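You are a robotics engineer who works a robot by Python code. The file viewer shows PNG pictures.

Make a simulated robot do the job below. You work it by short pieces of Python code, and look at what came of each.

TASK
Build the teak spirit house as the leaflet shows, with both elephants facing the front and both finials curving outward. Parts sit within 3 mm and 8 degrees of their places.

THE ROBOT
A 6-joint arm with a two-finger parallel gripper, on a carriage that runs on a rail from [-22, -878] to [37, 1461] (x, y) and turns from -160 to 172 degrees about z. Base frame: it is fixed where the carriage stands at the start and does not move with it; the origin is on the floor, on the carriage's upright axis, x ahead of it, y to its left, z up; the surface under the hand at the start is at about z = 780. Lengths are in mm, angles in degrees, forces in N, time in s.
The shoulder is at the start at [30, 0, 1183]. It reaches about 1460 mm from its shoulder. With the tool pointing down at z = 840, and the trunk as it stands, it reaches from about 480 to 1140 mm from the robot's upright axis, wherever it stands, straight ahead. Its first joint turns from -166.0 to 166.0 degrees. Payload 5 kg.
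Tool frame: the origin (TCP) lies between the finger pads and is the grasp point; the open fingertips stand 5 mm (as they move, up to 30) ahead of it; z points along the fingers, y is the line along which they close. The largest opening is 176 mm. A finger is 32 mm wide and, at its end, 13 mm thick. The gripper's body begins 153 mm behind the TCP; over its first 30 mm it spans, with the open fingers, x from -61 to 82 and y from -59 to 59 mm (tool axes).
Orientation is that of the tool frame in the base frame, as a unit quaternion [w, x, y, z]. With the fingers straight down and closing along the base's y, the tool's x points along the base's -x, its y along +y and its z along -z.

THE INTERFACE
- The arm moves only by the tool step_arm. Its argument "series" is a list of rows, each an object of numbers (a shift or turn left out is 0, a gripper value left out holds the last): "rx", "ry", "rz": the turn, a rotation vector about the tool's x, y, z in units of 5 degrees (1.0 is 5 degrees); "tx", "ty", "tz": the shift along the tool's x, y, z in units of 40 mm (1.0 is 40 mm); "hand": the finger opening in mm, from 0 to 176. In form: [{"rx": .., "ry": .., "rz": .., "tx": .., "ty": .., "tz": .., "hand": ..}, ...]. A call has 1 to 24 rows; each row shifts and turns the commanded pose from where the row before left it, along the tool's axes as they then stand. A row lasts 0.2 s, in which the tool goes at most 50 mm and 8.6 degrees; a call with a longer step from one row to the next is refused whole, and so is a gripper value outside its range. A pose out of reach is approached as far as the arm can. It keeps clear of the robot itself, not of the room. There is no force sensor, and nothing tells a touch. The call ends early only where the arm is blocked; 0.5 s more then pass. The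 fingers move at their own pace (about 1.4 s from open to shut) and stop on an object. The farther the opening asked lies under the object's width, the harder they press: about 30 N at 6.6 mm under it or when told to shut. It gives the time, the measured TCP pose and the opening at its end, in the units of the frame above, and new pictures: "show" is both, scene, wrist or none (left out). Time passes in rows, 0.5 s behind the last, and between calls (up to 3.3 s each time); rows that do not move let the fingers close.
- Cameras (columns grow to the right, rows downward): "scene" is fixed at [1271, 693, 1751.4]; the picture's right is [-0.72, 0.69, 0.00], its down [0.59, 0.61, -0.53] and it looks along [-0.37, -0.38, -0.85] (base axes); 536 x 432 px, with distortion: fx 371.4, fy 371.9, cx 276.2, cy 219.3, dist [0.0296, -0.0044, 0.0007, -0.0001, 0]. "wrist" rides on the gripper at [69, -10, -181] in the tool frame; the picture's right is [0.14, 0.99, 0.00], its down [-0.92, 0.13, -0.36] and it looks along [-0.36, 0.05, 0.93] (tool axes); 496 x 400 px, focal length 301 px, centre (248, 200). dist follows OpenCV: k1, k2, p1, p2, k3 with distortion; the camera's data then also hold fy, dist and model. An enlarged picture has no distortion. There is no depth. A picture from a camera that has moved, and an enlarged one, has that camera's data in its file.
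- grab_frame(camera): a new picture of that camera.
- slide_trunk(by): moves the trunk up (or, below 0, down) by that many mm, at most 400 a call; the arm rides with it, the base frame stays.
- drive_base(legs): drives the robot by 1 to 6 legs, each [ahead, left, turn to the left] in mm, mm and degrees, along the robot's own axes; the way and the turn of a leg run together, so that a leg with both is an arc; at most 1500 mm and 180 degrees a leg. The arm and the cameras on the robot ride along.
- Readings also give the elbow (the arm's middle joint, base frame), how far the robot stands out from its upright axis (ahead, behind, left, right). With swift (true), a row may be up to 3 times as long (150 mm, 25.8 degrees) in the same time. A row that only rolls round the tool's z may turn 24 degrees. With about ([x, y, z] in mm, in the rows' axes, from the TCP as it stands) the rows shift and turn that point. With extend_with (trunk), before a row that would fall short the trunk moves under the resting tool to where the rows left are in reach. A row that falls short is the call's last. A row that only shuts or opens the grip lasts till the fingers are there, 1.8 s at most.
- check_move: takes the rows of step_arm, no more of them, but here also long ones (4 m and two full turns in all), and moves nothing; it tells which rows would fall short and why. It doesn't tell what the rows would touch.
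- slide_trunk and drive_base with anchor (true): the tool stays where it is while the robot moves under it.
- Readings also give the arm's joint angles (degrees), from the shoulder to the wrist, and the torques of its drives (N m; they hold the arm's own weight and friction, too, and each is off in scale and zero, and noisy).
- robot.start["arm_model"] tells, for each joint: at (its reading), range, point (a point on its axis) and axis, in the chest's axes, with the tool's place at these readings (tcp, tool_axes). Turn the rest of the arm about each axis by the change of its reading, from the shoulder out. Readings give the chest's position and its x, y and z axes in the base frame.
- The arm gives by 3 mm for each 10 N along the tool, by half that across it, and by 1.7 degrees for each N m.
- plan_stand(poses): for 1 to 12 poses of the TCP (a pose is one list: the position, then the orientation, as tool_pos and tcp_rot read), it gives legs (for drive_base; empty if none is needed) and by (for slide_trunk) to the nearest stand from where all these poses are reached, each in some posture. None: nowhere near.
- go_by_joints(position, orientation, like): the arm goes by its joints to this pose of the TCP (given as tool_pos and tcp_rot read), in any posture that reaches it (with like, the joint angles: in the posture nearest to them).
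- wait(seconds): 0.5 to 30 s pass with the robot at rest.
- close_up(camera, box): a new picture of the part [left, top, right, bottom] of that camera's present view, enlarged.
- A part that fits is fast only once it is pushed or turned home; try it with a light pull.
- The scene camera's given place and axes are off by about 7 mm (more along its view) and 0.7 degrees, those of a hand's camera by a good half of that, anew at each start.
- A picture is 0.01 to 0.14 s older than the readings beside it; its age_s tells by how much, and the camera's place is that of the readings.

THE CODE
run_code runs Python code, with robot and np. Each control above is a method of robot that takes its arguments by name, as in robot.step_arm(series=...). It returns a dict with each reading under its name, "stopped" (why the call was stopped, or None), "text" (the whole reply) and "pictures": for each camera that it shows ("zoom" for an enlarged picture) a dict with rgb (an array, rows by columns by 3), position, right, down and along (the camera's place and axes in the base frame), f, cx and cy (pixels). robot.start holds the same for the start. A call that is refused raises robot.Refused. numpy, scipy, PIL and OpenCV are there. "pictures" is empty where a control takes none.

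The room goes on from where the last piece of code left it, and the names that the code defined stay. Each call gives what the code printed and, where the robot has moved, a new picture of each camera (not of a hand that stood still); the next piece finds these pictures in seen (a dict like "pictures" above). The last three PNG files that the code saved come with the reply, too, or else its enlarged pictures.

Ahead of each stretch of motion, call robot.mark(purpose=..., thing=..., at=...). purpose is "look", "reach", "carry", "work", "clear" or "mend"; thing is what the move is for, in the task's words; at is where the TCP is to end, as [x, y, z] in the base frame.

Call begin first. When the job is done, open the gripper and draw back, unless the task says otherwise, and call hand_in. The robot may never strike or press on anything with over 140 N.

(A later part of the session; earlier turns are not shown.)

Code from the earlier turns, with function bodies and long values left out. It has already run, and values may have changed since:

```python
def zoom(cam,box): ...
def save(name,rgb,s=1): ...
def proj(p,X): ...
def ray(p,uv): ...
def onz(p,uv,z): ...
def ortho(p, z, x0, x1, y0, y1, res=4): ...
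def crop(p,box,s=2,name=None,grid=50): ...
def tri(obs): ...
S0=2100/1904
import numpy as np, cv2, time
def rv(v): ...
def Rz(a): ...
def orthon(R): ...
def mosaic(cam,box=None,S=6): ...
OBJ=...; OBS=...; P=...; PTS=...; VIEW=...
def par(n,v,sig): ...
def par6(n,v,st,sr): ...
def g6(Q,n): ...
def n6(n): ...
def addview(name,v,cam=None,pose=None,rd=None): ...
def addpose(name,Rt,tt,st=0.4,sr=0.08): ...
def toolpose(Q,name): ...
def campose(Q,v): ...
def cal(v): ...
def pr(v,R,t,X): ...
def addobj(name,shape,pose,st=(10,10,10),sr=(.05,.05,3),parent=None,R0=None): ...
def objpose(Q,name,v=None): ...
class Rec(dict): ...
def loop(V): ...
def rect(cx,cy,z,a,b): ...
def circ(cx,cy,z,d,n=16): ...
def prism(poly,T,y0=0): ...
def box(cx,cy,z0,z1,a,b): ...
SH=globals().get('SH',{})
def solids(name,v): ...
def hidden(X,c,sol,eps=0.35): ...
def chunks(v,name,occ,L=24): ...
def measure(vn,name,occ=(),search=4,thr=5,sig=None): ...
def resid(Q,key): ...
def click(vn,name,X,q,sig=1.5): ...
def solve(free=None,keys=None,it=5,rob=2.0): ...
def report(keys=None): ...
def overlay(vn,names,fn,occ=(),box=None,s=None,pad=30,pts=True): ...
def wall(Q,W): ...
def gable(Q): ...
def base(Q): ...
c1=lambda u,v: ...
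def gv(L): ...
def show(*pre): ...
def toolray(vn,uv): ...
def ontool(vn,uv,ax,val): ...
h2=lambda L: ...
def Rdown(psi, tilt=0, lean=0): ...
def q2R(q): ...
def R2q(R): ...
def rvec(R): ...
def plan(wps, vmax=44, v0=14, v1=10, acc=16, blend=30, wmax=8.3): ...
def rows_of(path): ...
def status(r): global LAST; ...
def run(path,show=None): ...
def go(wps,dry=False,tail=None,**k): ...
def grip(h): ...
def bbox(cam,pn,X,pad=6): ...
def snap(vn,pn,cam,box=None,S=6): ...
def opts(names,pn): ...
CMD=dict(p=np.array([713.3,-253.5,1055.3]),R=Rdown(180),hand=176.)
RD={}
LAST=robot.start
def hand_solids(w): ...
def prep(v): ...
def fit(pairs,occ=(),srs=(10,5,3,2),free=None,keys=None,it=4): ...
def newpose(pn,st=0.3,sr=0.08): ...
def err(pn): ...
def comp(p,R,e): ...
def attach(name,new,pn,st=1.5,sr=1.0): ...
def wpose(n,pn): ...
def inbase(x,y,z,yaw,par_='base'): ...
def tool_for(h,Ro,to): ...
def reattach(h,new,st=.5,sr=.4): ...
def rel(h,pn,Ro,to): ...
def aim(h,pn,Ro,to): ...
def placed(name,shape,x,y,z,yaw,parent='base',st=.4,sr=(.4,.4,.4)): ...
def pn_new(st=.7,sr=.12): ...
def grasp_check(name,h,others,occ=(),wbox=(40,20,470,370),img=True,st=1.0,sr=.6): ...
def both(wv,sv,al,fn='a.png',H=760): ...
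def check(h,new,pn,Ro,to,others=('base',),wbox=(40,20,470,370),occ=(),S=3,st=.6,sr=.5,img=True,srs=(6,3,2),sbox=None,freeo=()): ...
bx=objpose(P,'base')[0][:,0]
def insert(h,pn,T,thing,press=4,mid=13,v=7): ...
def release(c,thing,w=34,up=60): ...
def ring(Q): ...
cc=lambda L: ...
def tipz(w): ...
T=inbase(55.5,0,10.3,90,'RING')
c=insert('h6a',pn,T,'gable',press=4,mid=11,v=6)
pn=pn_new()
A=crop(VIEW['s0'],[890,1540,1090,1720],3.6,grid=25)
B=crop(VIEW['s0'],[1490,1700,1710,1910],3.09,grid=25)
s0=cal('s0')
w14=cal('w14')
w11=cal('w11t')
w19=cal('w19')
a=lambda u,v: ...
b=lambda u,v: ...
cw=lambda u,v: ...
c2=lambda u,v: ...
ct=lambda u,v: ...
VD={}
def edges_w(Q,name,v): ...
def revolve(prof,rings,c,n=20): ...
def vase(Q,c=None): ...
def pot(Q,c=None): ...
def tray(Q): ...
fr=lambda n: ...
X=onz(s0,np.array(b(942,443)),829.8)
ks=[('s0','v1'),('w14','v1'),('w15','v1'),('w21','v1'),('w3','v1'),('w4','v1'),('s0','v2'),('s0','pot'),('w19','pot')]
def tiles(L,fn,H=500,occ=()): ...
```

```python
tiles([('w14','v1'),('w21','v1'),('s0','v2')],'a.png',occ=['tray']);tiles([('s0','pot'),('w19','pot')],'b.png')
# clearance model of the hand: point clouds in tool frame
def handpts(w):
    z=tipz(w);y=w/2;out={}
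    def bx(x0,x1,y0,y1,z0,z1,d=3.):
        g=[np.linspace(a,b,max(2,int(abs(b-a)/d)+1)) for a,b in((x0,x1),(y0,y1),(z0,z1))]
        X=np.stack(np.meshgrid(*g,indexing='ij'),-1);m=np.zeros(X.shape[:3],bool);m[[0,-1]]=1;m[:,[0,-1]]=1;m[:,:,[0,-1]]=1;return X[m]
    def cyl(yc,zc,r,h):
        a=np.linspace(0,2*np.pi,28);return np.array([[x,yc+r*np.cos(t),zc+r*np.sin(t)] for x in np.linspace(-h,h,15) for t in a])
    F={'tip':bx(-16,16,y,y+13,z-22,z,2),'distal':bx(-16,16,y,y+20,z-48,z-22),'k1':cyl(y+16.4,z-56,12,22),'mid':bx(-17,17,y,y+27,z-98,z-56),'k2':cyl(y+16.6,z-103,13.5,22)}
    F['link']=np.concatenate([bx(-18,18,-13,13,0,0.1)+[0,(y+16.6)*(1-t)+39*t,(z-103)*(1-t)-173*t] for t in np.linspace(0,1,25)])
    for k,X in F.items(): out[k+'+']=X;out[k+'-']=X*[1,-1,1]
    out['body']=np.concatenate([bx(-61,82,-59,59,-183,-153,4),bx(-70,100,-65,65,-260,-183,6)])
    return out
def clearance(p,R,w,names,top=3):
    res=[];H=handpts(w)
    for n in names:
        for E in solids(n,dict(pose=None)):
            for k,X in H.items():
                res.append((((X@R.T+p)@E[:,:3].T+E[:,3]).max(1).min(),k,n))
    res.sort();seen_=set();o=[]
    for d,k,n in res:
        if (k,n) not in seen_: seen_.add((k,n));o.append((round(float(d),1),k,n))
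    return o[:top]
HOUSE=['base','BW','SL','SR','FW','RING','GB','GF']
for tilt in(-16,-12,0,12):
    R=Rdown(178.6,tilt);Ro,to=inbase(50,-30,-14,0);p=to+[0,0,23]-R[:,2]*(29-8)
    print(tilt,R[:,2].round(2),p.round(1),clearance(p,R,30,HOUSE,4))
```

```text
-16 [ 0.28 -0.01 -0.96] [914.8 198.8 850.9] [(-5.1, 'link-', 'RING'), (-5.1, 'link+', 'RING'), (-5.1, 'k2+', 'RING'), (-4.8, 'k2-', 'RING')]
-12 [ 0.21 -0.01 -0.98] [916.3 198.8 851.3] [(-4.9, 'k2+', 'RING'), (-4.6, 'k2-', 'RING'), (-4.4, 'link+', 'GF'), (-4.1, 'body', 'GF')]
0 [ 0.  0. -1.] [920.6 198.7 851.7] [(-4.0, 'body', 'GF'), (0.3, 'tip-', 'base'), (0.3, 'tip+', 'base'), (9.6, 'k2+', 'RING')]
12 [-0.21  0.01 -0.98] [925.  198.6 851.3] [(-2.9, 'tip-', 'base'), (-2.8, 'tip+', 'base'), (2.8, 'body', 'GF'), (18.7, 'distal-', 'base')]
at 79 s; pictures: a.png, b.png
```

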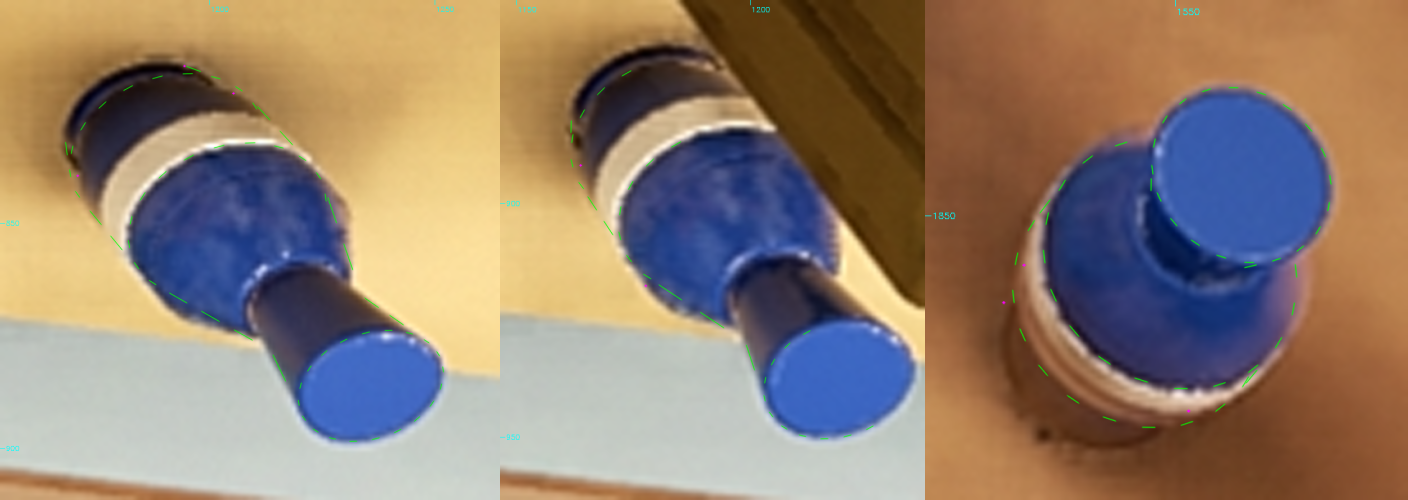

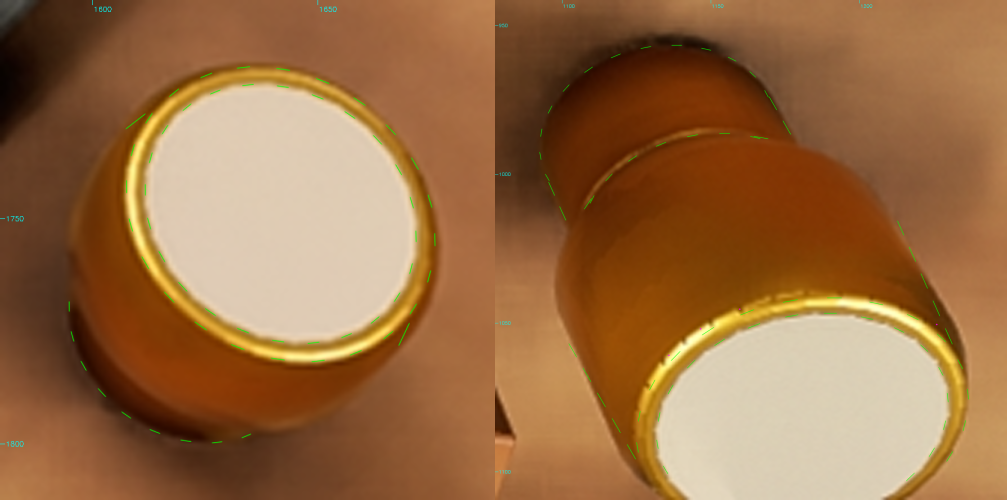

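```python
release(c,'gable')
go([dict(p=CMD['p']+[0,0,62],v=30)])
Rg=Rdown(178.6,15);t=objpose(P,'v2')[1];pg=t+[0,0,26]-Rg[:,2]*(29.2-6)
robot.mark(purpose='reach',thing='vase',at=list(pg))
before=LAST
r=robot.drive_base(legs=[[7.6,300,0]]);print(r['text'])
print(np.array(r['tool_pos'])-before['tool_pos'],np.array(r['chest position'])-before['chest position'])
```

```text
t=80.0 pos [ 872.7  230.3 1013.3] meas-cmd [ 0.07 -0.16  1.84] rot [0.13 0.08 0.14] w 33.7 stop None chest 1183.2
t=81.3 pos [ 870.8  231.8 1074.9] meas-cmd [-1.83  1.34  1.44] rot [-0.03  0.09  0.14] w 34.0 stop None chest 1183.2
time_s: 83.7
tool_pos: [878.9, 525.8, 1073.9]
tcp_rot: [-0.002, -0.699, 0.715, -0.003]
gripper_width: 34.0
joint angles: [-15.5, 41.2, 0.0, 83.9, -0.5, 54.9, -72.9]
joint torques: [-3.62, -71.37, 7.38, -21.81, 0.09, 0.31, -0.58]
elbow: [481.4, 418.4, 1643.0]
trunk travel left (down, up): [-150.0, 200.0]
robot x, y, heading: [6.2, 293.7, 0.1]
stands out: [935.0, 247.0, 1400.0, 1406.0]
chest position: [7.5, 294.4, 1182.8]
chest axes: [[1.0, 0.0002, 0.0001], [-0.0002, 1.0, 0.0], [-0.0001, 0.0, 1.0]]
[  8.1 294.   -1. ] [  6.9 294.3  -0.4]
at 84 s; pictures: scene, wrist
```

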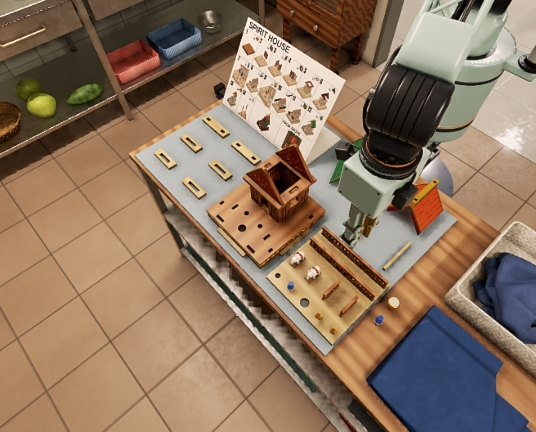

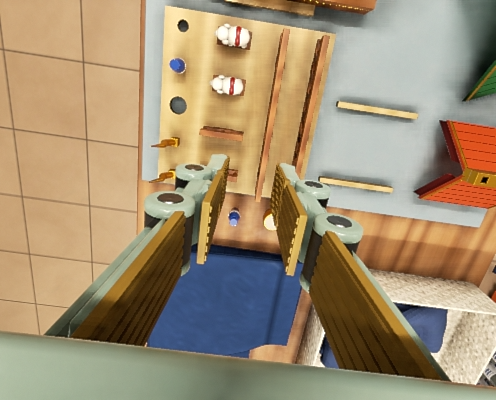

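```python
CMD['p']=CMD['p']+[7.6,294.3,0];LAST=r
pn=pn_new(1.0,.15);PT=pn;WT='w'+pn[1:]
prep(snap(WT,pn,'wrist',[135,0,345,240],6));prep(snap(WT+'r',pn,'wrist',[400,40,496,220],5))
ks=[(WT,'tray')];fit(ks,srs=(14,6,3),free=lambda n:n.startswith('p:'+pn),keys=ks);show('p:'+pn);print(err(pn));report(ks)
save('a.png',VIEW[WT]['rgb'],1)
ks=[(WT,'v1'),(WT,'v2'),('s0','v1'),('w14','v1'),('w15','v1'),('w21','v1'),('s0','v2')]
fit(ks,['tray'],srs=(6,4,3,2),free=lambda n:n.startswith(('v.','o:v1','o:v2')),keys=ks);show('v.','o:v1','o:v2');report(ks)
tiles([(WT,'v1'),(WT,'v2'),('s0','v2')],'b.png',occ=['tray'])
```

```text
p29 camtool-cmd [-1.07  0.98  1.51] [0.11 0.11 0.11] cam-read(tool) [ 0.06 -0.27 -1.06] [-0.03 -0.13  0.02]
p:p29 [-0.5  -0.15  0.51  0.    0.01 -0.  ] +- [0.53 0.55 0.21 0.1  0.1  0.03]
(array([-1.70102109,  0.85839032,  1.48514241]), array([0.0399401 , 0.10504302, 0.1202888 ]))
('w29', 'tray') 124 med 0.15 in 1.00
v.rp=7.04 v.zp=12.12 v.rb=9.37 v.z1=17.37 v.z2=26.90 v.rn=4.51 v.zn=40.90 v.rt=6.36 v.H=49.00
o:v1 [987.03 447.09 786.8    0.04  -0.22   0.  ] +- [0.13 0.11 0.21 0.17 0.2  0.  ]
o:v2 [888.38 663.69 779.36   0.     0.01   0.  ] +- [0.07 0.08 0.18 0.05 0.05 0.  ]
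('w29', 'v1') 48 med 0.60 in 0.92
('w29', 'v2') 48 med 0.84 in 0.75
('s0', 'v1') 48 med 0.40 in 0.98
('w14', 'v1') 52 med 0.48 in 0.92
('w15', 'v1') 22 med 0.72 in 1.00
('w21', 'v1') 27 med 0.23 in 0.89
('s0', 'v2') 49 med 0.49 in 1.00
at 84 s; pictures: a.png, b.png
```

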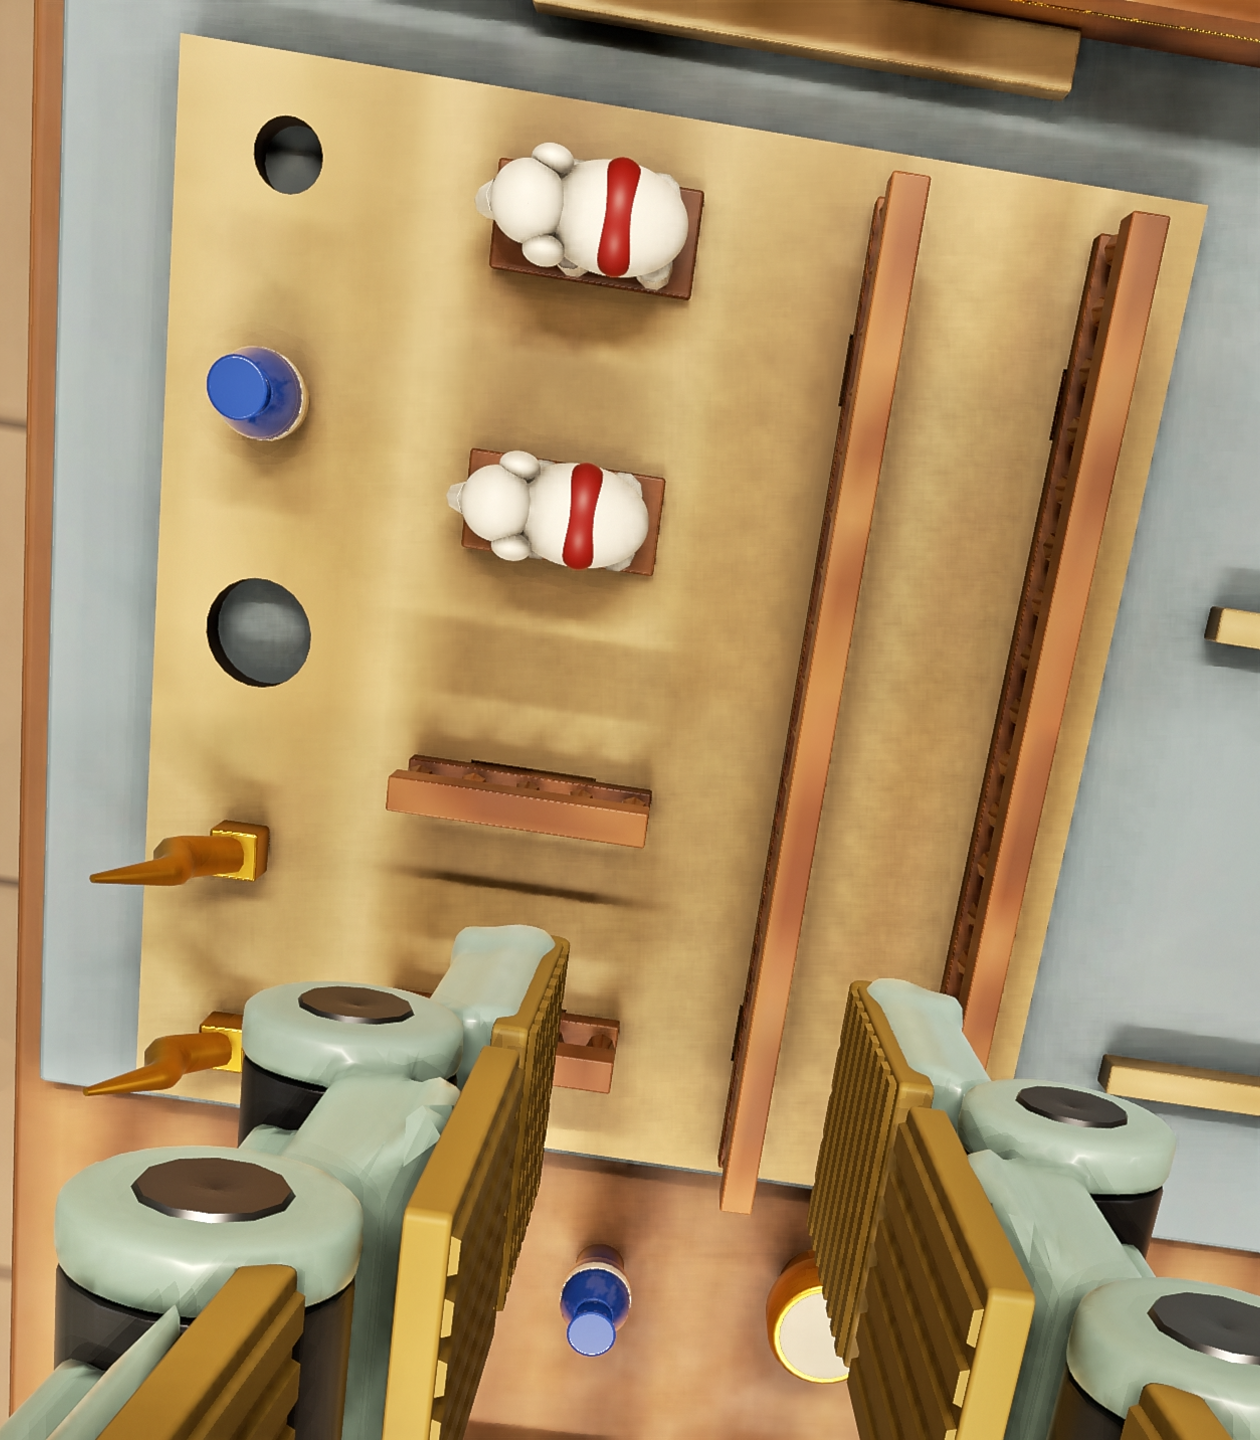

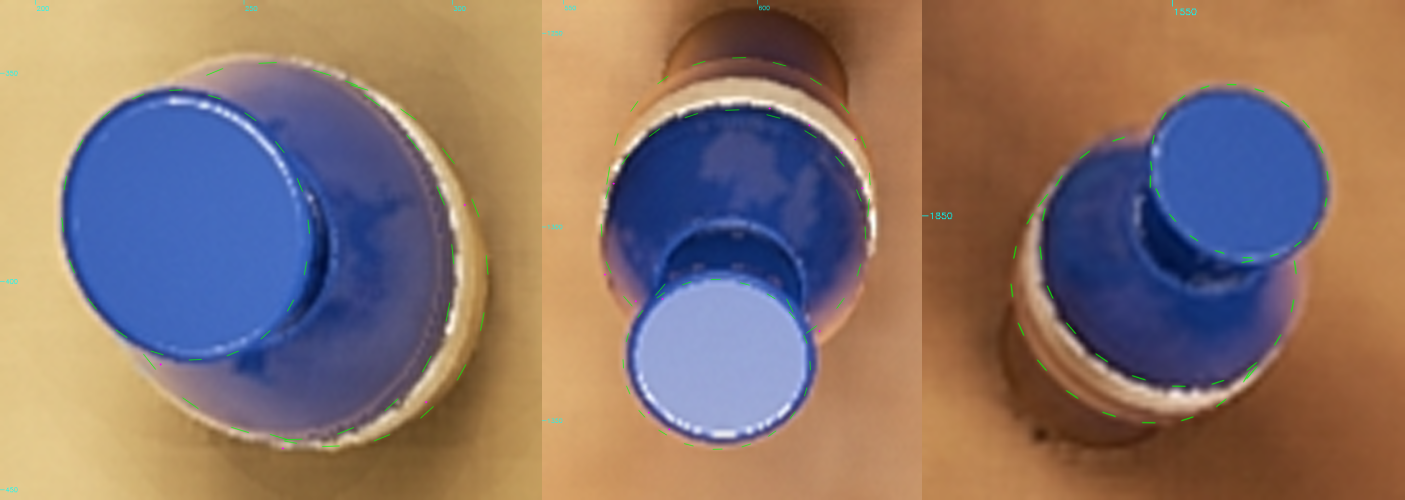

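```python
E0=(np.array([-0.7,1.0,0.5]),np.array([0.1,0.08,0.0]))
t=objpose(P,'v2')[1];pg=np.array([t[0],t[1],779.8+28])-Rg[:,2]*(29.2-7);g=comp(pg,Rg,E0)
wps=[dict(p=g['p']+[0,0,75],R=g['R'],b=40),dict(p=g['p'],v=22)]
go(wps,dry=True);go(wps)
pn=pn_new();wv,sv='w'+pn[1:],'s'+pn[1:]
prep(snap(wv,pn,'wrist',[0,0,496,370],3));prep(snap(wv+'z',pn,'wrist',[205,135,295,225],6));prep(snap(sv,pn,'scene',bbox('scene',pn,opts(['v2','pot'],pn),14)))
ks=[(wv,'tray'),(wv,'pot')];fit(ks,srs=(10,5,3),free=lambda n:n.startswith('p:'+pn),keys=ks);print(err(pn));report([k for k in ks if k in OBS])
A=overlay(wv+'z',['v2'],None,box=[0,0,540,540],s=1.6);B=overlay(sv,['v2','pot'],None,box=[100,0,532,432],s=2);save('a.png',np.concatenate([A,B],1))
```

```text
17 rows
every row is in reach
t=87.5 pos [892.8 664.6 829.4] meas-cmd [-2.03  2.05  0.66] rot [-0.08  0.14  0.04] w 34.0 stop None chest 1183.2
p30 camtool-cmd [-0.52 -0.93  0.89] [-0.15  0.01  0.1 ] cam-read(tool) [-1.47 -2.95 -0.63] [ 0.08 -0.13 -0.04]
(array([-1.53509205,  1.29822214,  0.76824725]), array([-0.02705121,  0.0915847 ,  0.07673647]))
('w30', 'tray') 17 med 0.20 in 0.94
('w30', 'pot') 50 med 0.31 in 0.92
at 87 s; pictures: scene, wrist, a.png
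```

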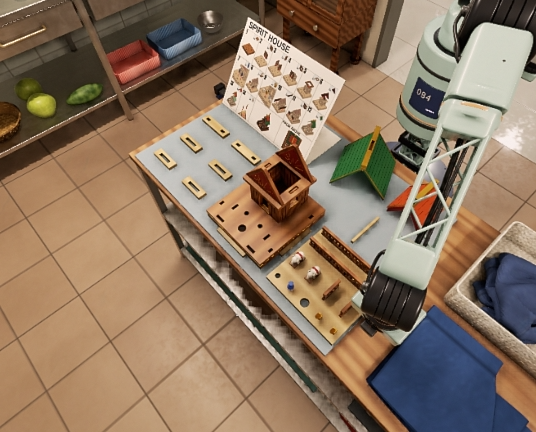

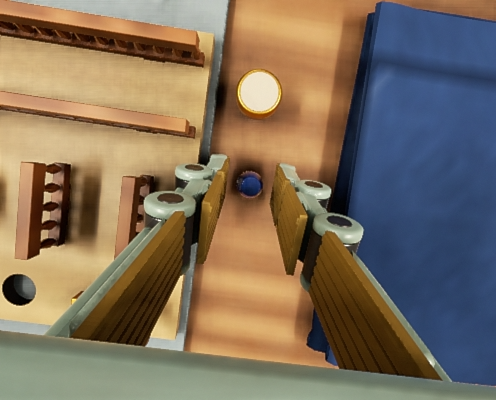

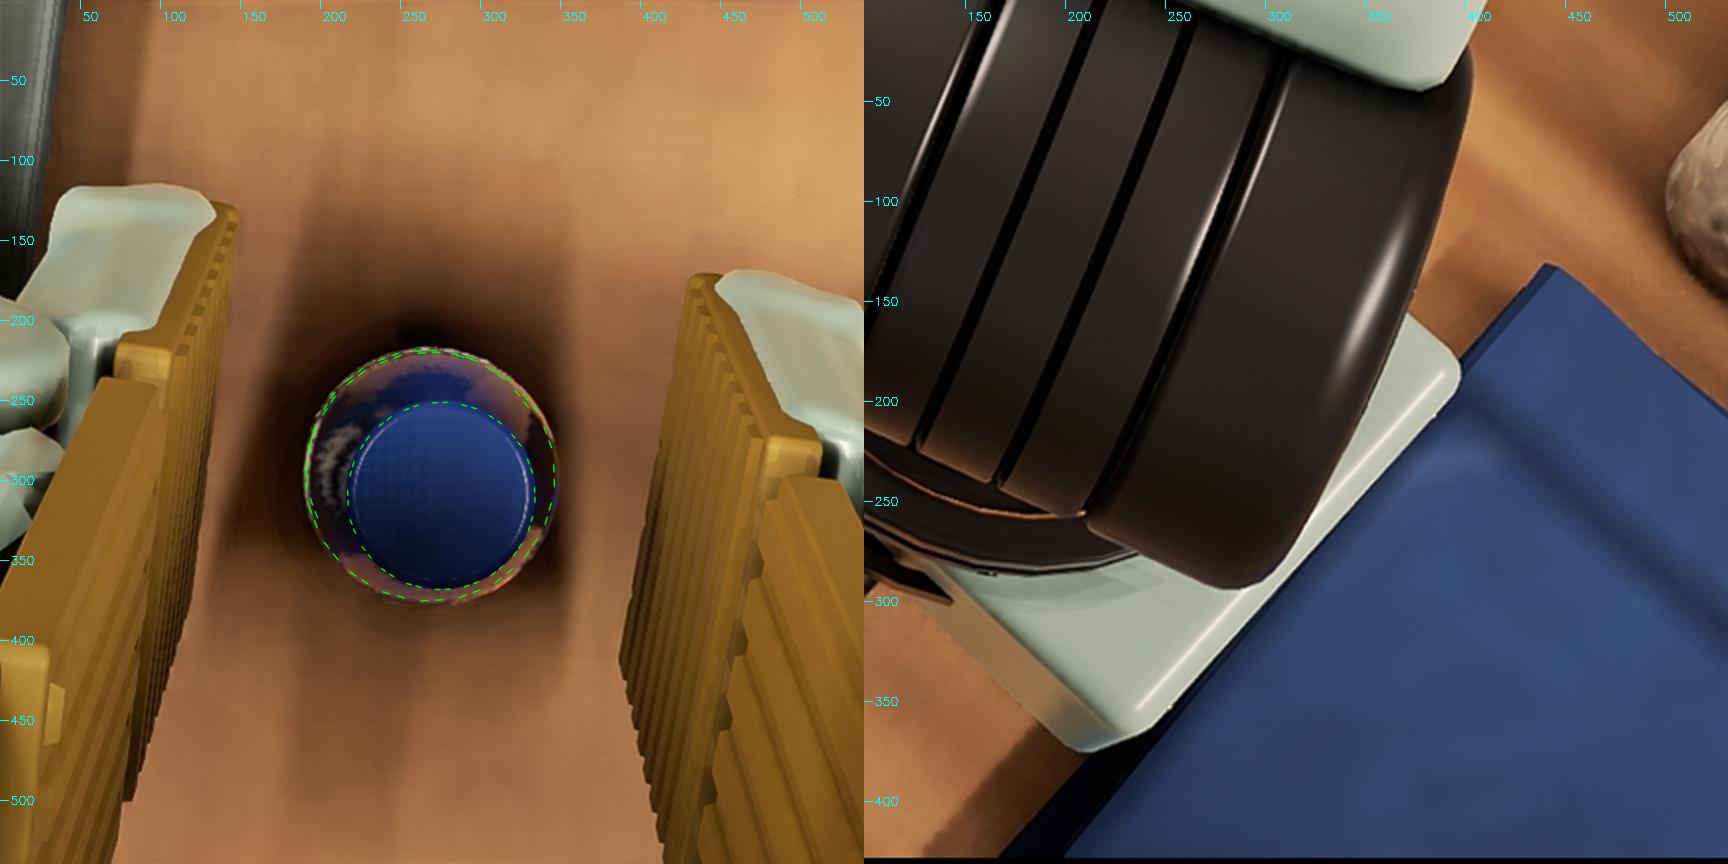

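```python
for n,v,sg in [('rp',7,.05),('zp',12,0),('ra',8.8,.5),('za',20.5,2),('rb',9.5,.5),('zb',25,2),('rc',9.2,.5),('zc',30,2),('rn',4.6,.5),('zn',37,2),('rt',6.35,.3),('H',48,0)]: par('v.'+n,v,sg)
def vase(Q,c=None):
    q=lambda n:Q['v.'+n]
    return revolve([(q('rp'),0),(q('rp'),q('zp')),(q('ra'),q('za')),(q('rb'),q('zb')),(q('rc'),q('zc')),(q('rn'),q('zn')),(q('rt'),q('H'))],[(q('rt'),q('H')),(q('ra'),q('za')),(q('rb'),q('zb')),(q('rp'),0),(q('rn')+.01,q('zn'))],c)
SH['vase']=vase
for k in list(OBS):
    if k[1] in('v1','v2'): OBS.pop(k)
addobj('v1','vase',[987.0,447.1,787.8,0,0,0],(1,1,.2),(.5,.5,0));addobj('v2','vase',[888.4,663.7,779.9,0,0,0],(1,1,.2),(.05,.05,0))
ks=[(WT,'v1'),(WT,'v2'),('s0','v1'),('w14','v1'),('w15','v1'),('w21','v1'),('s0','v2'),(wv+'z','v2')]
fit(ks,['tray'],srs=(4,3,2),free=lambda n:n.startswith(('v.','o:v1','o:v2')),keys=ks);show('v.','o:v1','o:v2');report(ks)
tiles([('w14','v1'),(WT,'v2'),('s0','v2')],'b.png',occ=['tray'])
R,t=toolpose(P,pn);print(R.T@(objpose(P,'v2')[1]+[0,0,27]-t))
grip(0)
pn=pn_new();wv='w'+pn[1:]
prep(snap(wv,pn,'wrist',[0,0,330,370],3));prep(snap(wv+'z',pn,'wrist',[205,135,295,225],6))
ks=[(wv,'tray'),(wv,'pot')];fit(ks,srs=(10,5,3),free=lambda n:n.startswith('p:'+pn),keys=ks);print(err(pn))
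attach('v2','h7',pn,.6,1.5);par('o:h7.5',0,0)
overlay(wv+'z',['h7'],'a.png',box=[100,100,440,440],s=3);
```

```text
v.rp=6.98 v.zp=12.00 v.rb=9.62 v.z1=17.37 v.z2=26.90 v.rn=4.24 v.zn=36.27 v.rt=6.45 v.H=48.00 v.ra=8.95 v.za=20.99 v.zb=26.22 v.rc=9.26 v.zc=30.13
o:v1 [987.29 447.31 787.96   0.25  -0.51   0.  ] +- [0.14 0.12 0.11 0.19 0.21 0.  ]
o:v2 [888.28 663.65 779.73  -0.     0.04   0.  ] +- [0.03 0.04 0.13 0.04 0.04 0.  ]
('w29', 'v1') 55 med 0.48 in 0.96
('w29', 'v2') 71 med 0.81 in 0.72
('s0', 'v1') 56 med 0.45 in 0.96
('w14', 'v1') 53 med 0.40 in 0.96
('w15', 'v1') 24 med 0.36 in 1.00
('w21', 'v1') 30 med 0.39 in 0.90
('s0', 'v2') 71 med 0.54 in 0.97
('w30z', 'v2') 40 med 0.30 in 1.00
[-1.06647788 -0.2549339  23.3016847 ]
t=88.2 pos [892.9 664.4 829.5] meas-cmd [-1.93  1.85  0.76] rot [-0.08  0.14  0.04] w 18.4 stop None chest 1183.2
p31 camtool-cmd [-0.42 -1.11  1.  ] [-0.14 -0.02  0.09] cam-read(tool) [-1.46 -2.93 -0.64] [ 0.07 -0.16 -0.04]
(array([-1.32353897,  1.05077155,  0.95842615]), array([-0.03887891,  0.07969815,  0.07882976]))
at 88 s; pictures: scene, wrist, b.png, a.png
```

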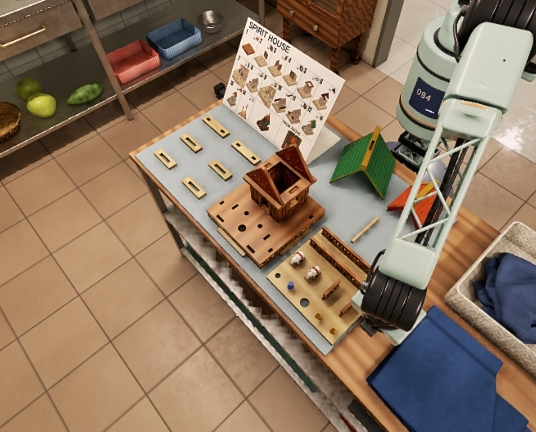

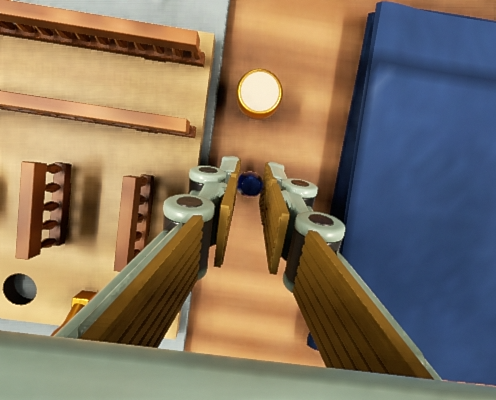

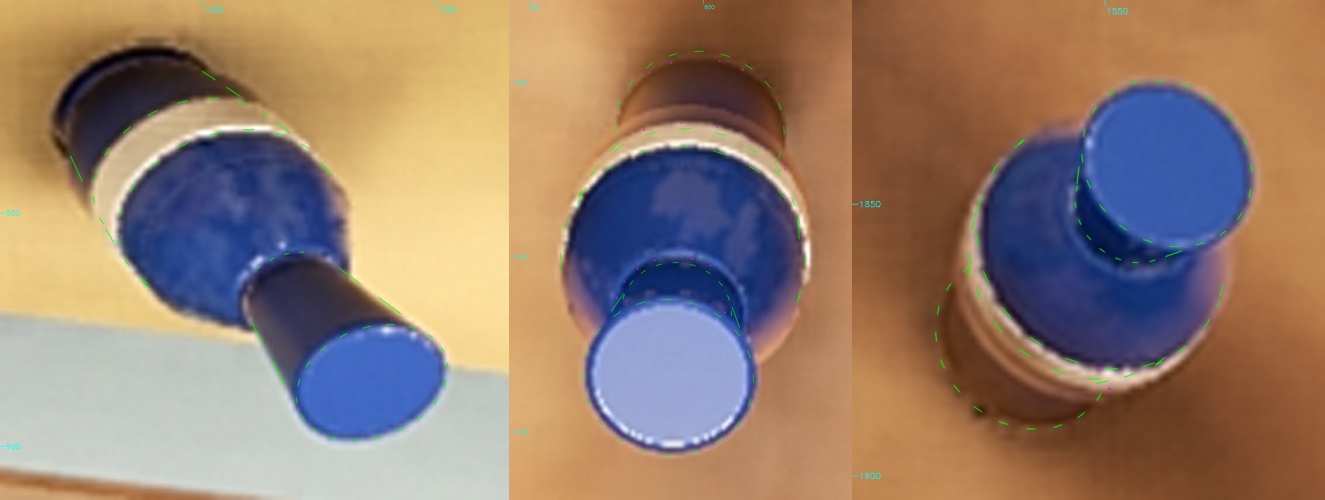

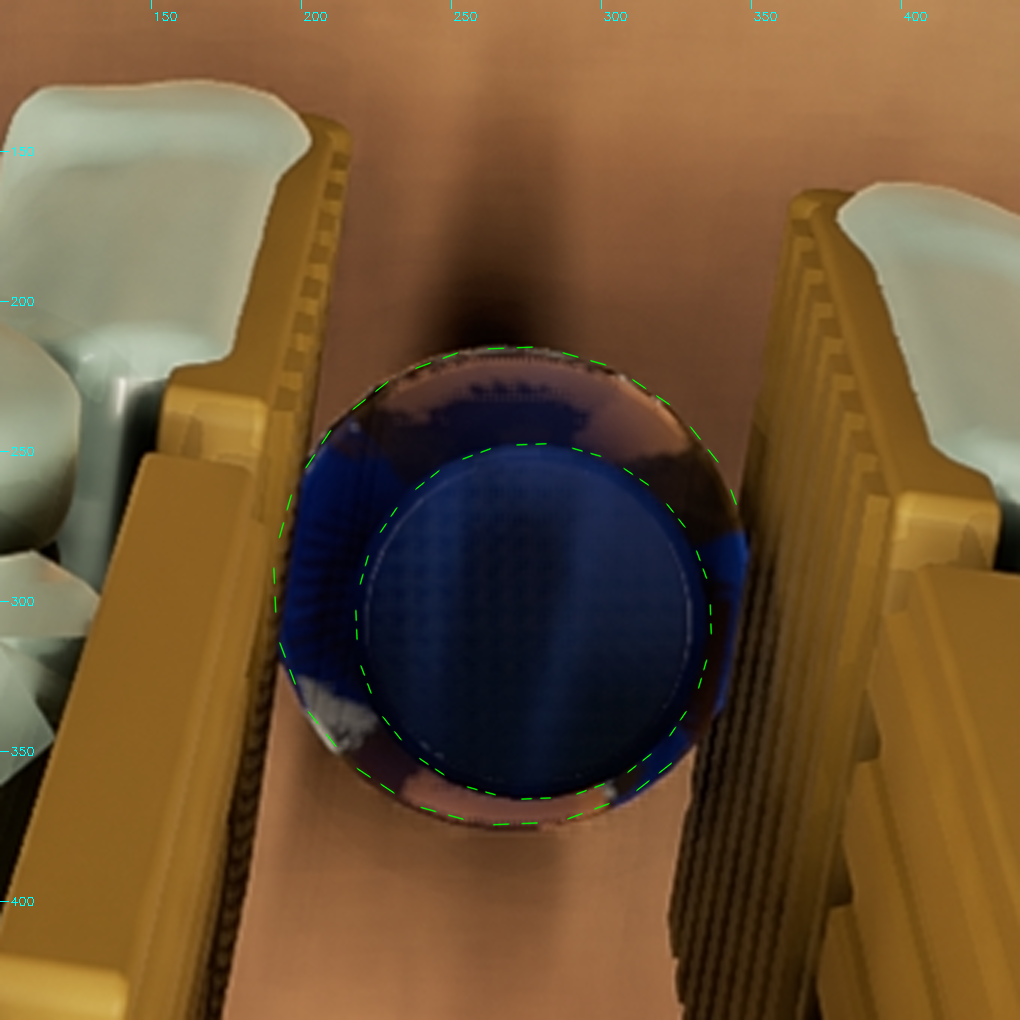

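```python
def vase(Q,c=None):
    q=lambda n:Q['v.'+n]
    return revolve([(q('rp'),1.8),(q('rp'),q('zp')),(q('ra'),q('za')),(q('rb'),q('zb')),(q('rc'),q('zc')),(q('rn'),q('zn')),(q('rt'),q('H'))],[(q('rt'),q('H')),(q('ra'),q('za')),(q('rb'),q('zb')),(q('rp'),1.8),(q('rn')+.01,q('zn'))],c)
SH['vase']=vase
def path_clear(path,names,w=None,step=1):
    res=[(clearance(p,R,w or h or LAST['gripper_width'],names,1)[0],i) for i,(p,R,h) in enumerate(path) if i%step==0];return sorted(res)[:3]
T=inbase(50,-30,-12,0);p,R=tool_for('h7',*T);c=comp(p,R,E0);p0=CMD['p'].copy();print(c['p'])
print(clearance(p,R,30,HOUSE,4))
wps=[dict(p=p0+[0,0,100],b=45,v=30),dict(p=c['p']+bx*22+[0,0,62],R=c['R'],b=30),dict(p=c['p']+[0,0,17],v=20)]
print(path_clear(plan(wps),HOUSE))
robot.mark(purpose='carry',thing='vase',at=list(p));go(wps)
pn=pn_new();wv,sv='w'+pn[1:],'s'+pn[1:]
prep(snap(wv,pn,'wrist',[20,20,480,370],3));prep(snap(wv+'z',pn,'wrist',[205,135,295,225],6));prep(snap(sv,pn,'scene',bbox('scene',pn,opts(['h7'],pn),30)))
ks=[(wv,'base')];fit(ks,HOUSE,srs=(10,5,3),free=lambda n:n.startswith('p:'+pn),keys=ks);print(err(pn));report(ks)
print(rel('h7',pn,*T))
A=overlay(wv+'z',['h7','base'],None,box=[100,100,440,440],s=2.4);b_=proj(cal(sv),objpose(P,'h7',VIEW[sv])[1]+[0,0,15]).astype(int);B=overlay(sv,['h7','base'],None,box=[b_[0]-68,b_[1]-68,b_[0]+68,b_[1]+68],s=6);save('a.png',np.concatenate([A,B],1))
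```

```text
[926.52724657 197.48482277 859.18344545]
[(5.1, 'tip+', 'base'), (5.2, 'tip-', 'base'), (13.5, 'body', 'GF'), (22.3, 'k1-', 'RING')]
[((19.7, 'k1-', 'RING'), 17), ((20.4, 'distal-', 'RING'), 10), ((20.8, 'tip-', 'RING'), 11)]
t=92.2 pos [925.3 199.2 877.2] meas-cmd [-1.23  1.72  1.02] rot [0.03 0.05 0.22] w 18.4 stop None chest 1183.2
p32 camtool-cmd [0.02 1.24 1.11] [ 0.05 -0.1   0.11] cam-read(tool) [-1.2  -0.42 -0.41] [-0.06 -0.15  0.1 ]
(array([-0.41438466,  2.19608024,  1.29102413]), array([ 0.02690367, -0.03032292,  0.16648592]))
('w32', 'base') 53 med 0.09 in 0.98
(array([ 0.35,  1.13, 17.78]), array([-0.07, -0.11,  0.17]))
at 92 s; pictures: scene, wrist, a.png
```

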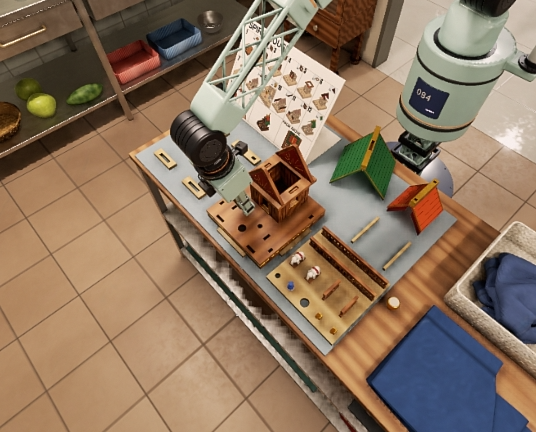

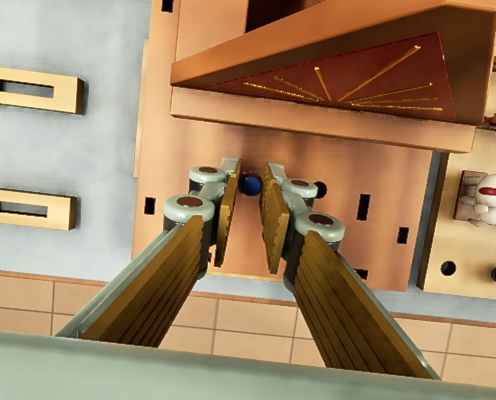

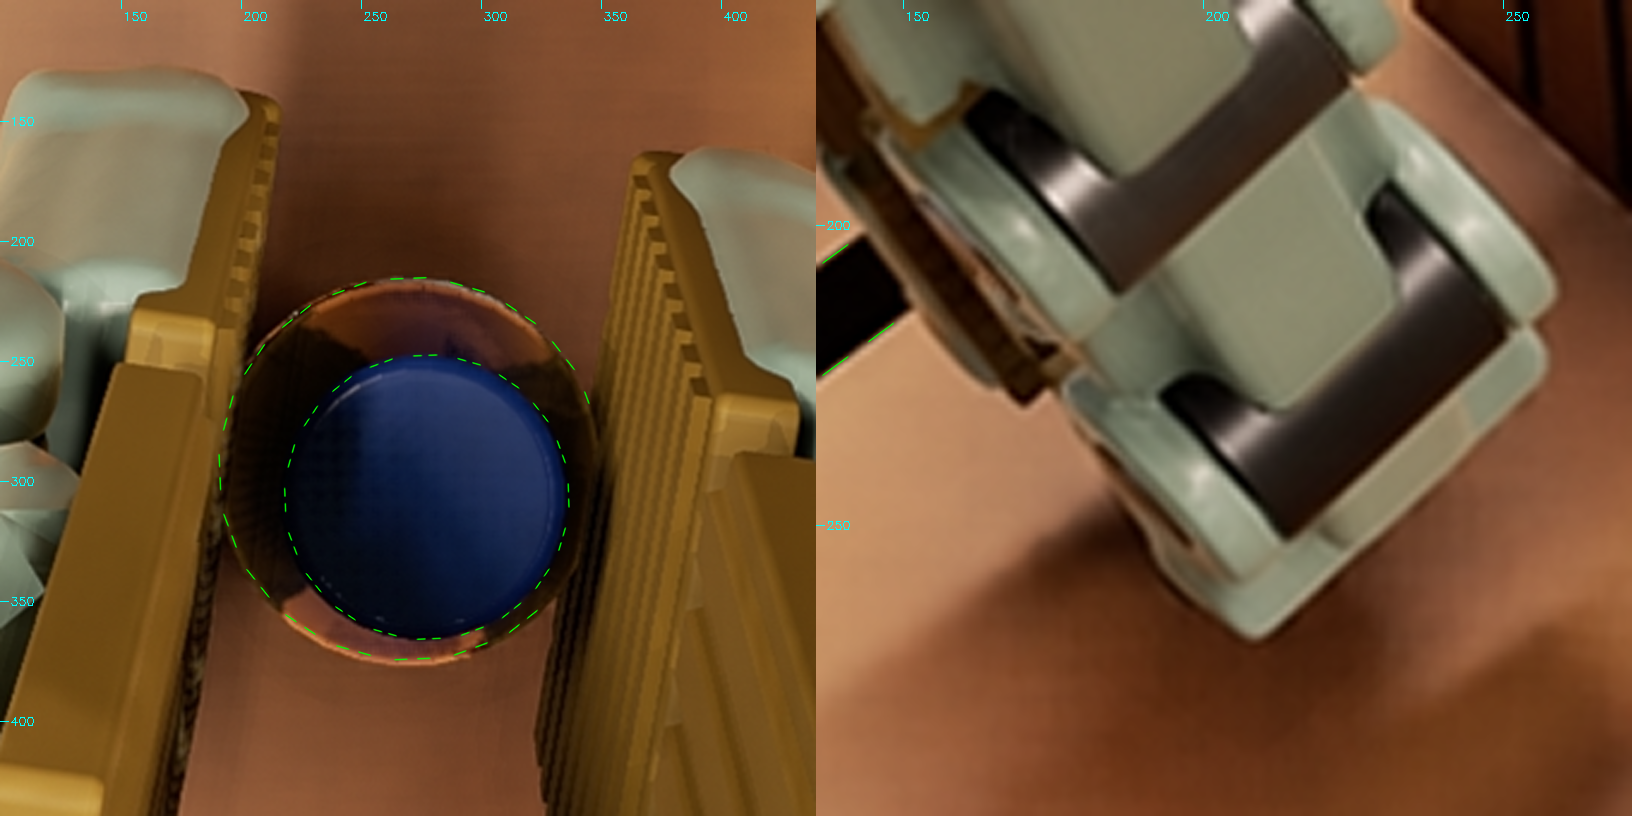

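```python
reattach('h7','h7a',.3,.5);par('o:h7a.5',0,0)
ks=[(wv,'base'),(wv,'RING'),(wv,'GF'),(wv+'z','h7a')];fit(ks,HOUSE,srs=(3,2),free=lambda n:n.startswith(('p:'+pn,'o:h7a')),keys=ks);report(ks);show('o:h7','o:h7a');print(rel('h7a',pn,*T))
def tool_keep(h,pn,to):
    # keep the commanded orientation, shift so that the part's origin comes to 'to'
    R,t=objpose(P,h,dict(pose=pn));return dict(p=RD[pn]['cmd']['p']+to-t,R=RD[pn]['cmd']['R'])
c=tool_keep('h7a',pn,T[1]);robot.mark(purpose='work',thing='vase',at=list(c['p']))
go([dict(p=c['p']+[0,0,14],v=4,b=1),dict(p=c['p']+[0,0,-2.2],v=5)],v1=6)
def wcheck(h,new,T,others=('base','RING','GF'),zbox=(205,135,295,225),st=.4,sr=1.5,fixyaw=True,s=2.6,box=None,fn='a.png'):
    pn=pn_new();wv='w'+pn[1:]
    prep(snap(wv,pn,'wrist',[20,20,480,370],3));prep(snap(wv+'z',pn,'wrist',zbox,6))
    ks=[(wv,o) for o in others];fit(ks,HOUSE+[h],srs=(10,5,3),free=lambda n:n.startswith('p:'+pn),keys=ks)
    reattach(h,new,st,sr)
    if fixyaw: par(f'o:{new}.5',0,0)
    ks.append((wv+'z',new));fit(ks,HOUSE,srs=(4,3,2),free=lambda n:n.startswith(('p:'+pn,'o:'+new+'.')),keys=ks)
    report([k for k in ks if k in OBS]);show('o:'+new);print('err',*[x.round(2) for x in err(pn)]);print('REL',*rel(new,pn,*T),RD[pn]['tq'])
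    overlay(wv+'z',[new,'base'],fn,box=box or [100,100,440,440],s=s);return pn
print(RD[pn]['tq']);pn=wcheck('h7a','h7b',T)
```

```text
('w32', 'base') 53 med 0.07 in 1.00
('w32', 'RING') 102 med 0.21 in 0.96
('w32', 'GF') 96 med 1.04 in 0.79
('w32z', 'h7a') 31 med 0.17 in 0.97
o:h7 [-7.89  0.06 49.62  0.    0.    0.  ] +- [0 0 0 0 0 0]
o:h7a [-7.91  0.16 49.56  0.33  0.01  0.  ] +- [0.1  0.09 0.24 0.13 0.1  0.  ]
(array([ 0.36,  1.28, 17.89]), array([ 0.2 , -0.11,  0.13]))
t=93.5 pos [924.  197.2 859.1] meas-cmd [-2.13  0.99  3.01] rot [ 0.25 -0.2   0.19] w 18.4 stop None chest 1183.3
[-3.04, -85.23, 6.91, -20.98, 0.08, 1.36, -0.58]
p33 camtool-cmd [-0.57  1.6   4.7 ] [ 0.14 -0.34  0.09] cam-read(tool) [-1.05  0.68 -2.02] [ 0.07 -0.14  0.12]
('w33', 'base') 77 med 0.15 in 0.92
('w33', 'RING') 101 med 0.36 in 0.95
('w33', 'GF') 98 med 0.94 in 0.89
('w33z', 'h7b') 33 med 0.17 in 0.94
o:h7b [-8.26  0.28 48.92  0.51 -0.65  0.  ] +- [0.11 0.09 0.28 0.13 0.1  0.  ]
err [-1.07  2.23  4.34] [ 0.09 -0.14  0.06]
REL [-0.02  0.14  1.31] [ 0.51 -0.87  0.06] [-4.0, -75.15, 7.13, -16.89, -0.11, 1.77, -0.54]
at 94 s; pictures: scene, wrist, a.png
```

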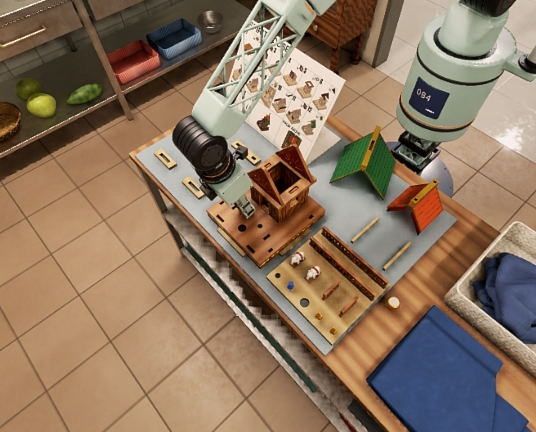

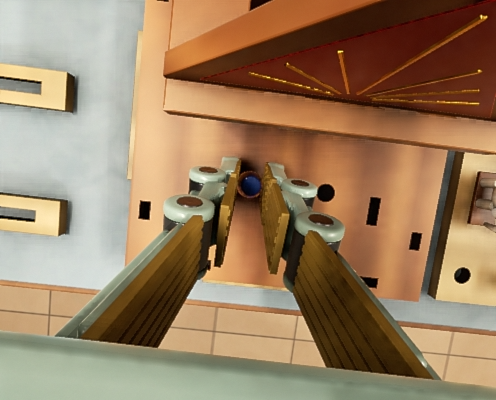

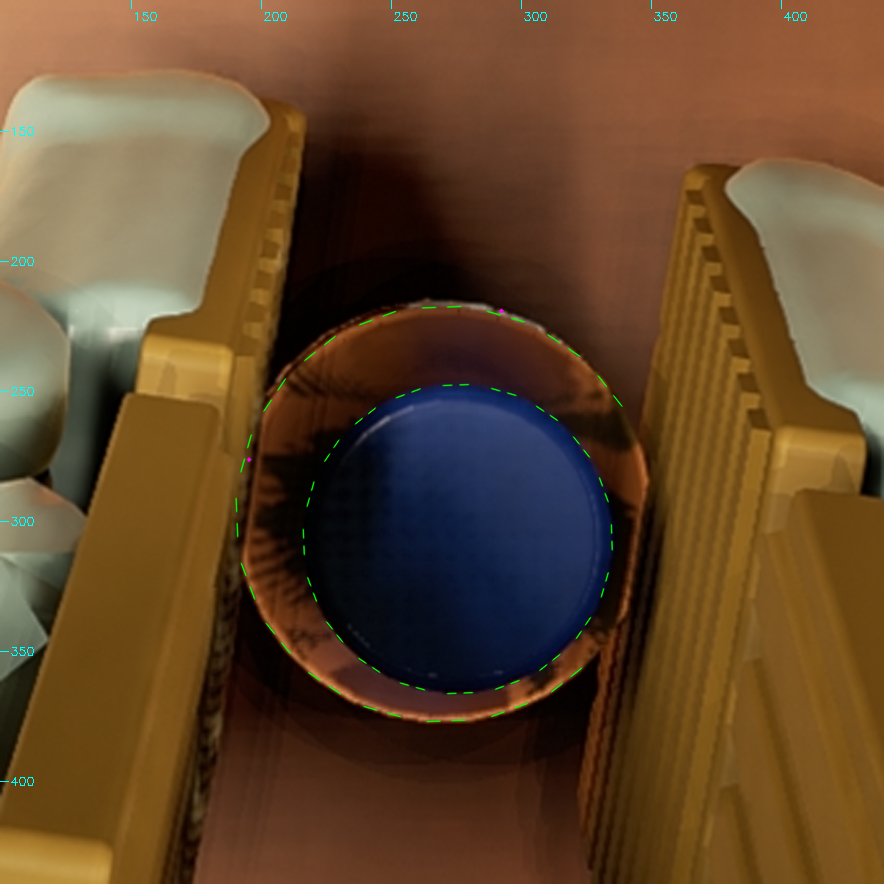

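```python
robot.mark(purpose='clear',thing='vase',at=list(c['p']+[10,0,50]))
run([(c['p']+[0,0,-.7],CMD['R'],0),(c['p']+[0,0,-.7],CMD['R'],32)])
placed('VR','vase',50,-30,-11.3,0,st=(.3,.3,1.5),sr=(1,1,0))
E0=(np.array([-1.0,1.4,0.8]),np.array([0.05,0.0,0.1]))
t=objpose(P,'v1')[1];pg=np.array([t[0],t[1],787.8+28])-Rg[:,2]*(29.2-7);g=comp(pg,Rg,E0);p0=CMD['p'].copy()
wps=[dict(p=p0+[4,0,52],b=18,v=26),dict(p=g['p']+[0,0,72],R=g['R'],b=30),dict(p=g['p'],v=22)]
print(path_clear(plan(wps),HOUSE+['VR','v1','tray']));go(wps,dry=True)
robot.mark(purpose='reach',thing='vase',at=list(pg));go(wps)
pn=pn_new();wv,sv='w'+pn[1:],'s'+pn[1:]
prep(snap(wv,pn,'wrist',[20,0,480,370],3));prep(snap(wv+'z',pn,'wrist',[205,135,295,225],6));prep(snap(sv,pn,'scene',bbox('scene',pn,opts(['VR'],pn),30)))
ks=[(wv,'tray'),(wv,'base')];fit(ks,HOUSE,srs=(10,5,3),free=lambda n:n.startswith('p:'+pn),keys=ks);print(err(pn))
ks+=[(wv+'z','v1'),(sv,'VR')];fit(ks[2:],HOUSE+['tray'],srs=(4,2),free=lambda n:n.startswith(('o:v1','o:VR')),keys=ks+[k for k in OBS if k[1]=='v1']);report([k for k in ks if k in OBS]);show('o:VR','o:v1')
R,t=toolpose(P,pn);print(R.T@(objpose(P,'v1')[1]+[0,0,27]-t))
tiles([(wv+'z','v1'),(sv,'VR')],'a.png',occ=['base'])
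```

```text
t=94.4 pos [922.7 197.4 859.5] meas-cmd [-3.43  1.19  1.91] rot [-0.22  0.05  0.14] w 32.4 stop None chest 1183.2
[((2.8, 'tip+', 'v1'), 12), ((2.9, 'tip+', 'v1'), 11), ((4.3, 'tip+', 'VR'), 0)]
13 rows
every row is in reach
t=97.5 pos [991.3 448.1 837.3] meas-cmd [-2.73  2.33  0.86] rot [ 0.2   0.29 -0.02] w 32.4 stop None chest 1183.2
p34 camtool-cmd [-1.89  1.79  0.55] [0.13 0.2  0.1 ] cam-read(tool) [-0.9  -0.52  0.07] [ 0.1  -0.09 -0.1 ]
(array([-1.59537759,  3.05399678,  0.64576458]), array([0.16638514, 0.22857413, 0.07074126]))
('w34', 'tray') 47 med 0.10 in 1.00
('w34', 'base') 65 med 0.05 in 1.00
('w34z', 'v1') 38 med 0.40 in 0.97
o:VR [ 50.  -30.  -11.3   0.    0.    0. ] +- [0 0 0 0 0 0]
o:v1 [987.29 447.36 788.07   0.34  -0.58   0.  ] +- [0.06 0.06 0.08 0.09 0.09 0.  ]
[-0.85500375 -1.63773608 22.58999833]
Traceback (most recent call last):
  File "code52", line 14, in <module>
    tiles([(wv+'z','v1'),(sv,'VR')],'a.png',occ=['base'])
    ~~~~~^^^^^^^^^^^^^^^^^^^^^^^^^^^^^^^^^^^^^^^^^^^^^^^^
  File "code44", line 48, in tiles
    I=[overlay(v,o if isinstance(o,list) else [o],None,occ=occ,pad=14,s=8) for v,o in L];I=[cv2.resize(i,None,fx=H/i.shape[0],fy=H/i.shape[0],interpolation=cv2.INTER_AREA) for i in I];save(fn,np.concatenate(I,1))
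       ~~~~~~~^^^^^^^^^^^^^^^^^^^^^^^^^^^^^^^^^^^^^^^^^^^^^^^^^^^^^^^^^^^^
IndexError: too many indices for array: array is 1-dimensional, but 2 were indexed
at 97 s; pictures: scene, wrist, 620_zoom.png, 621_zoom.png, 622_zoom.png
```

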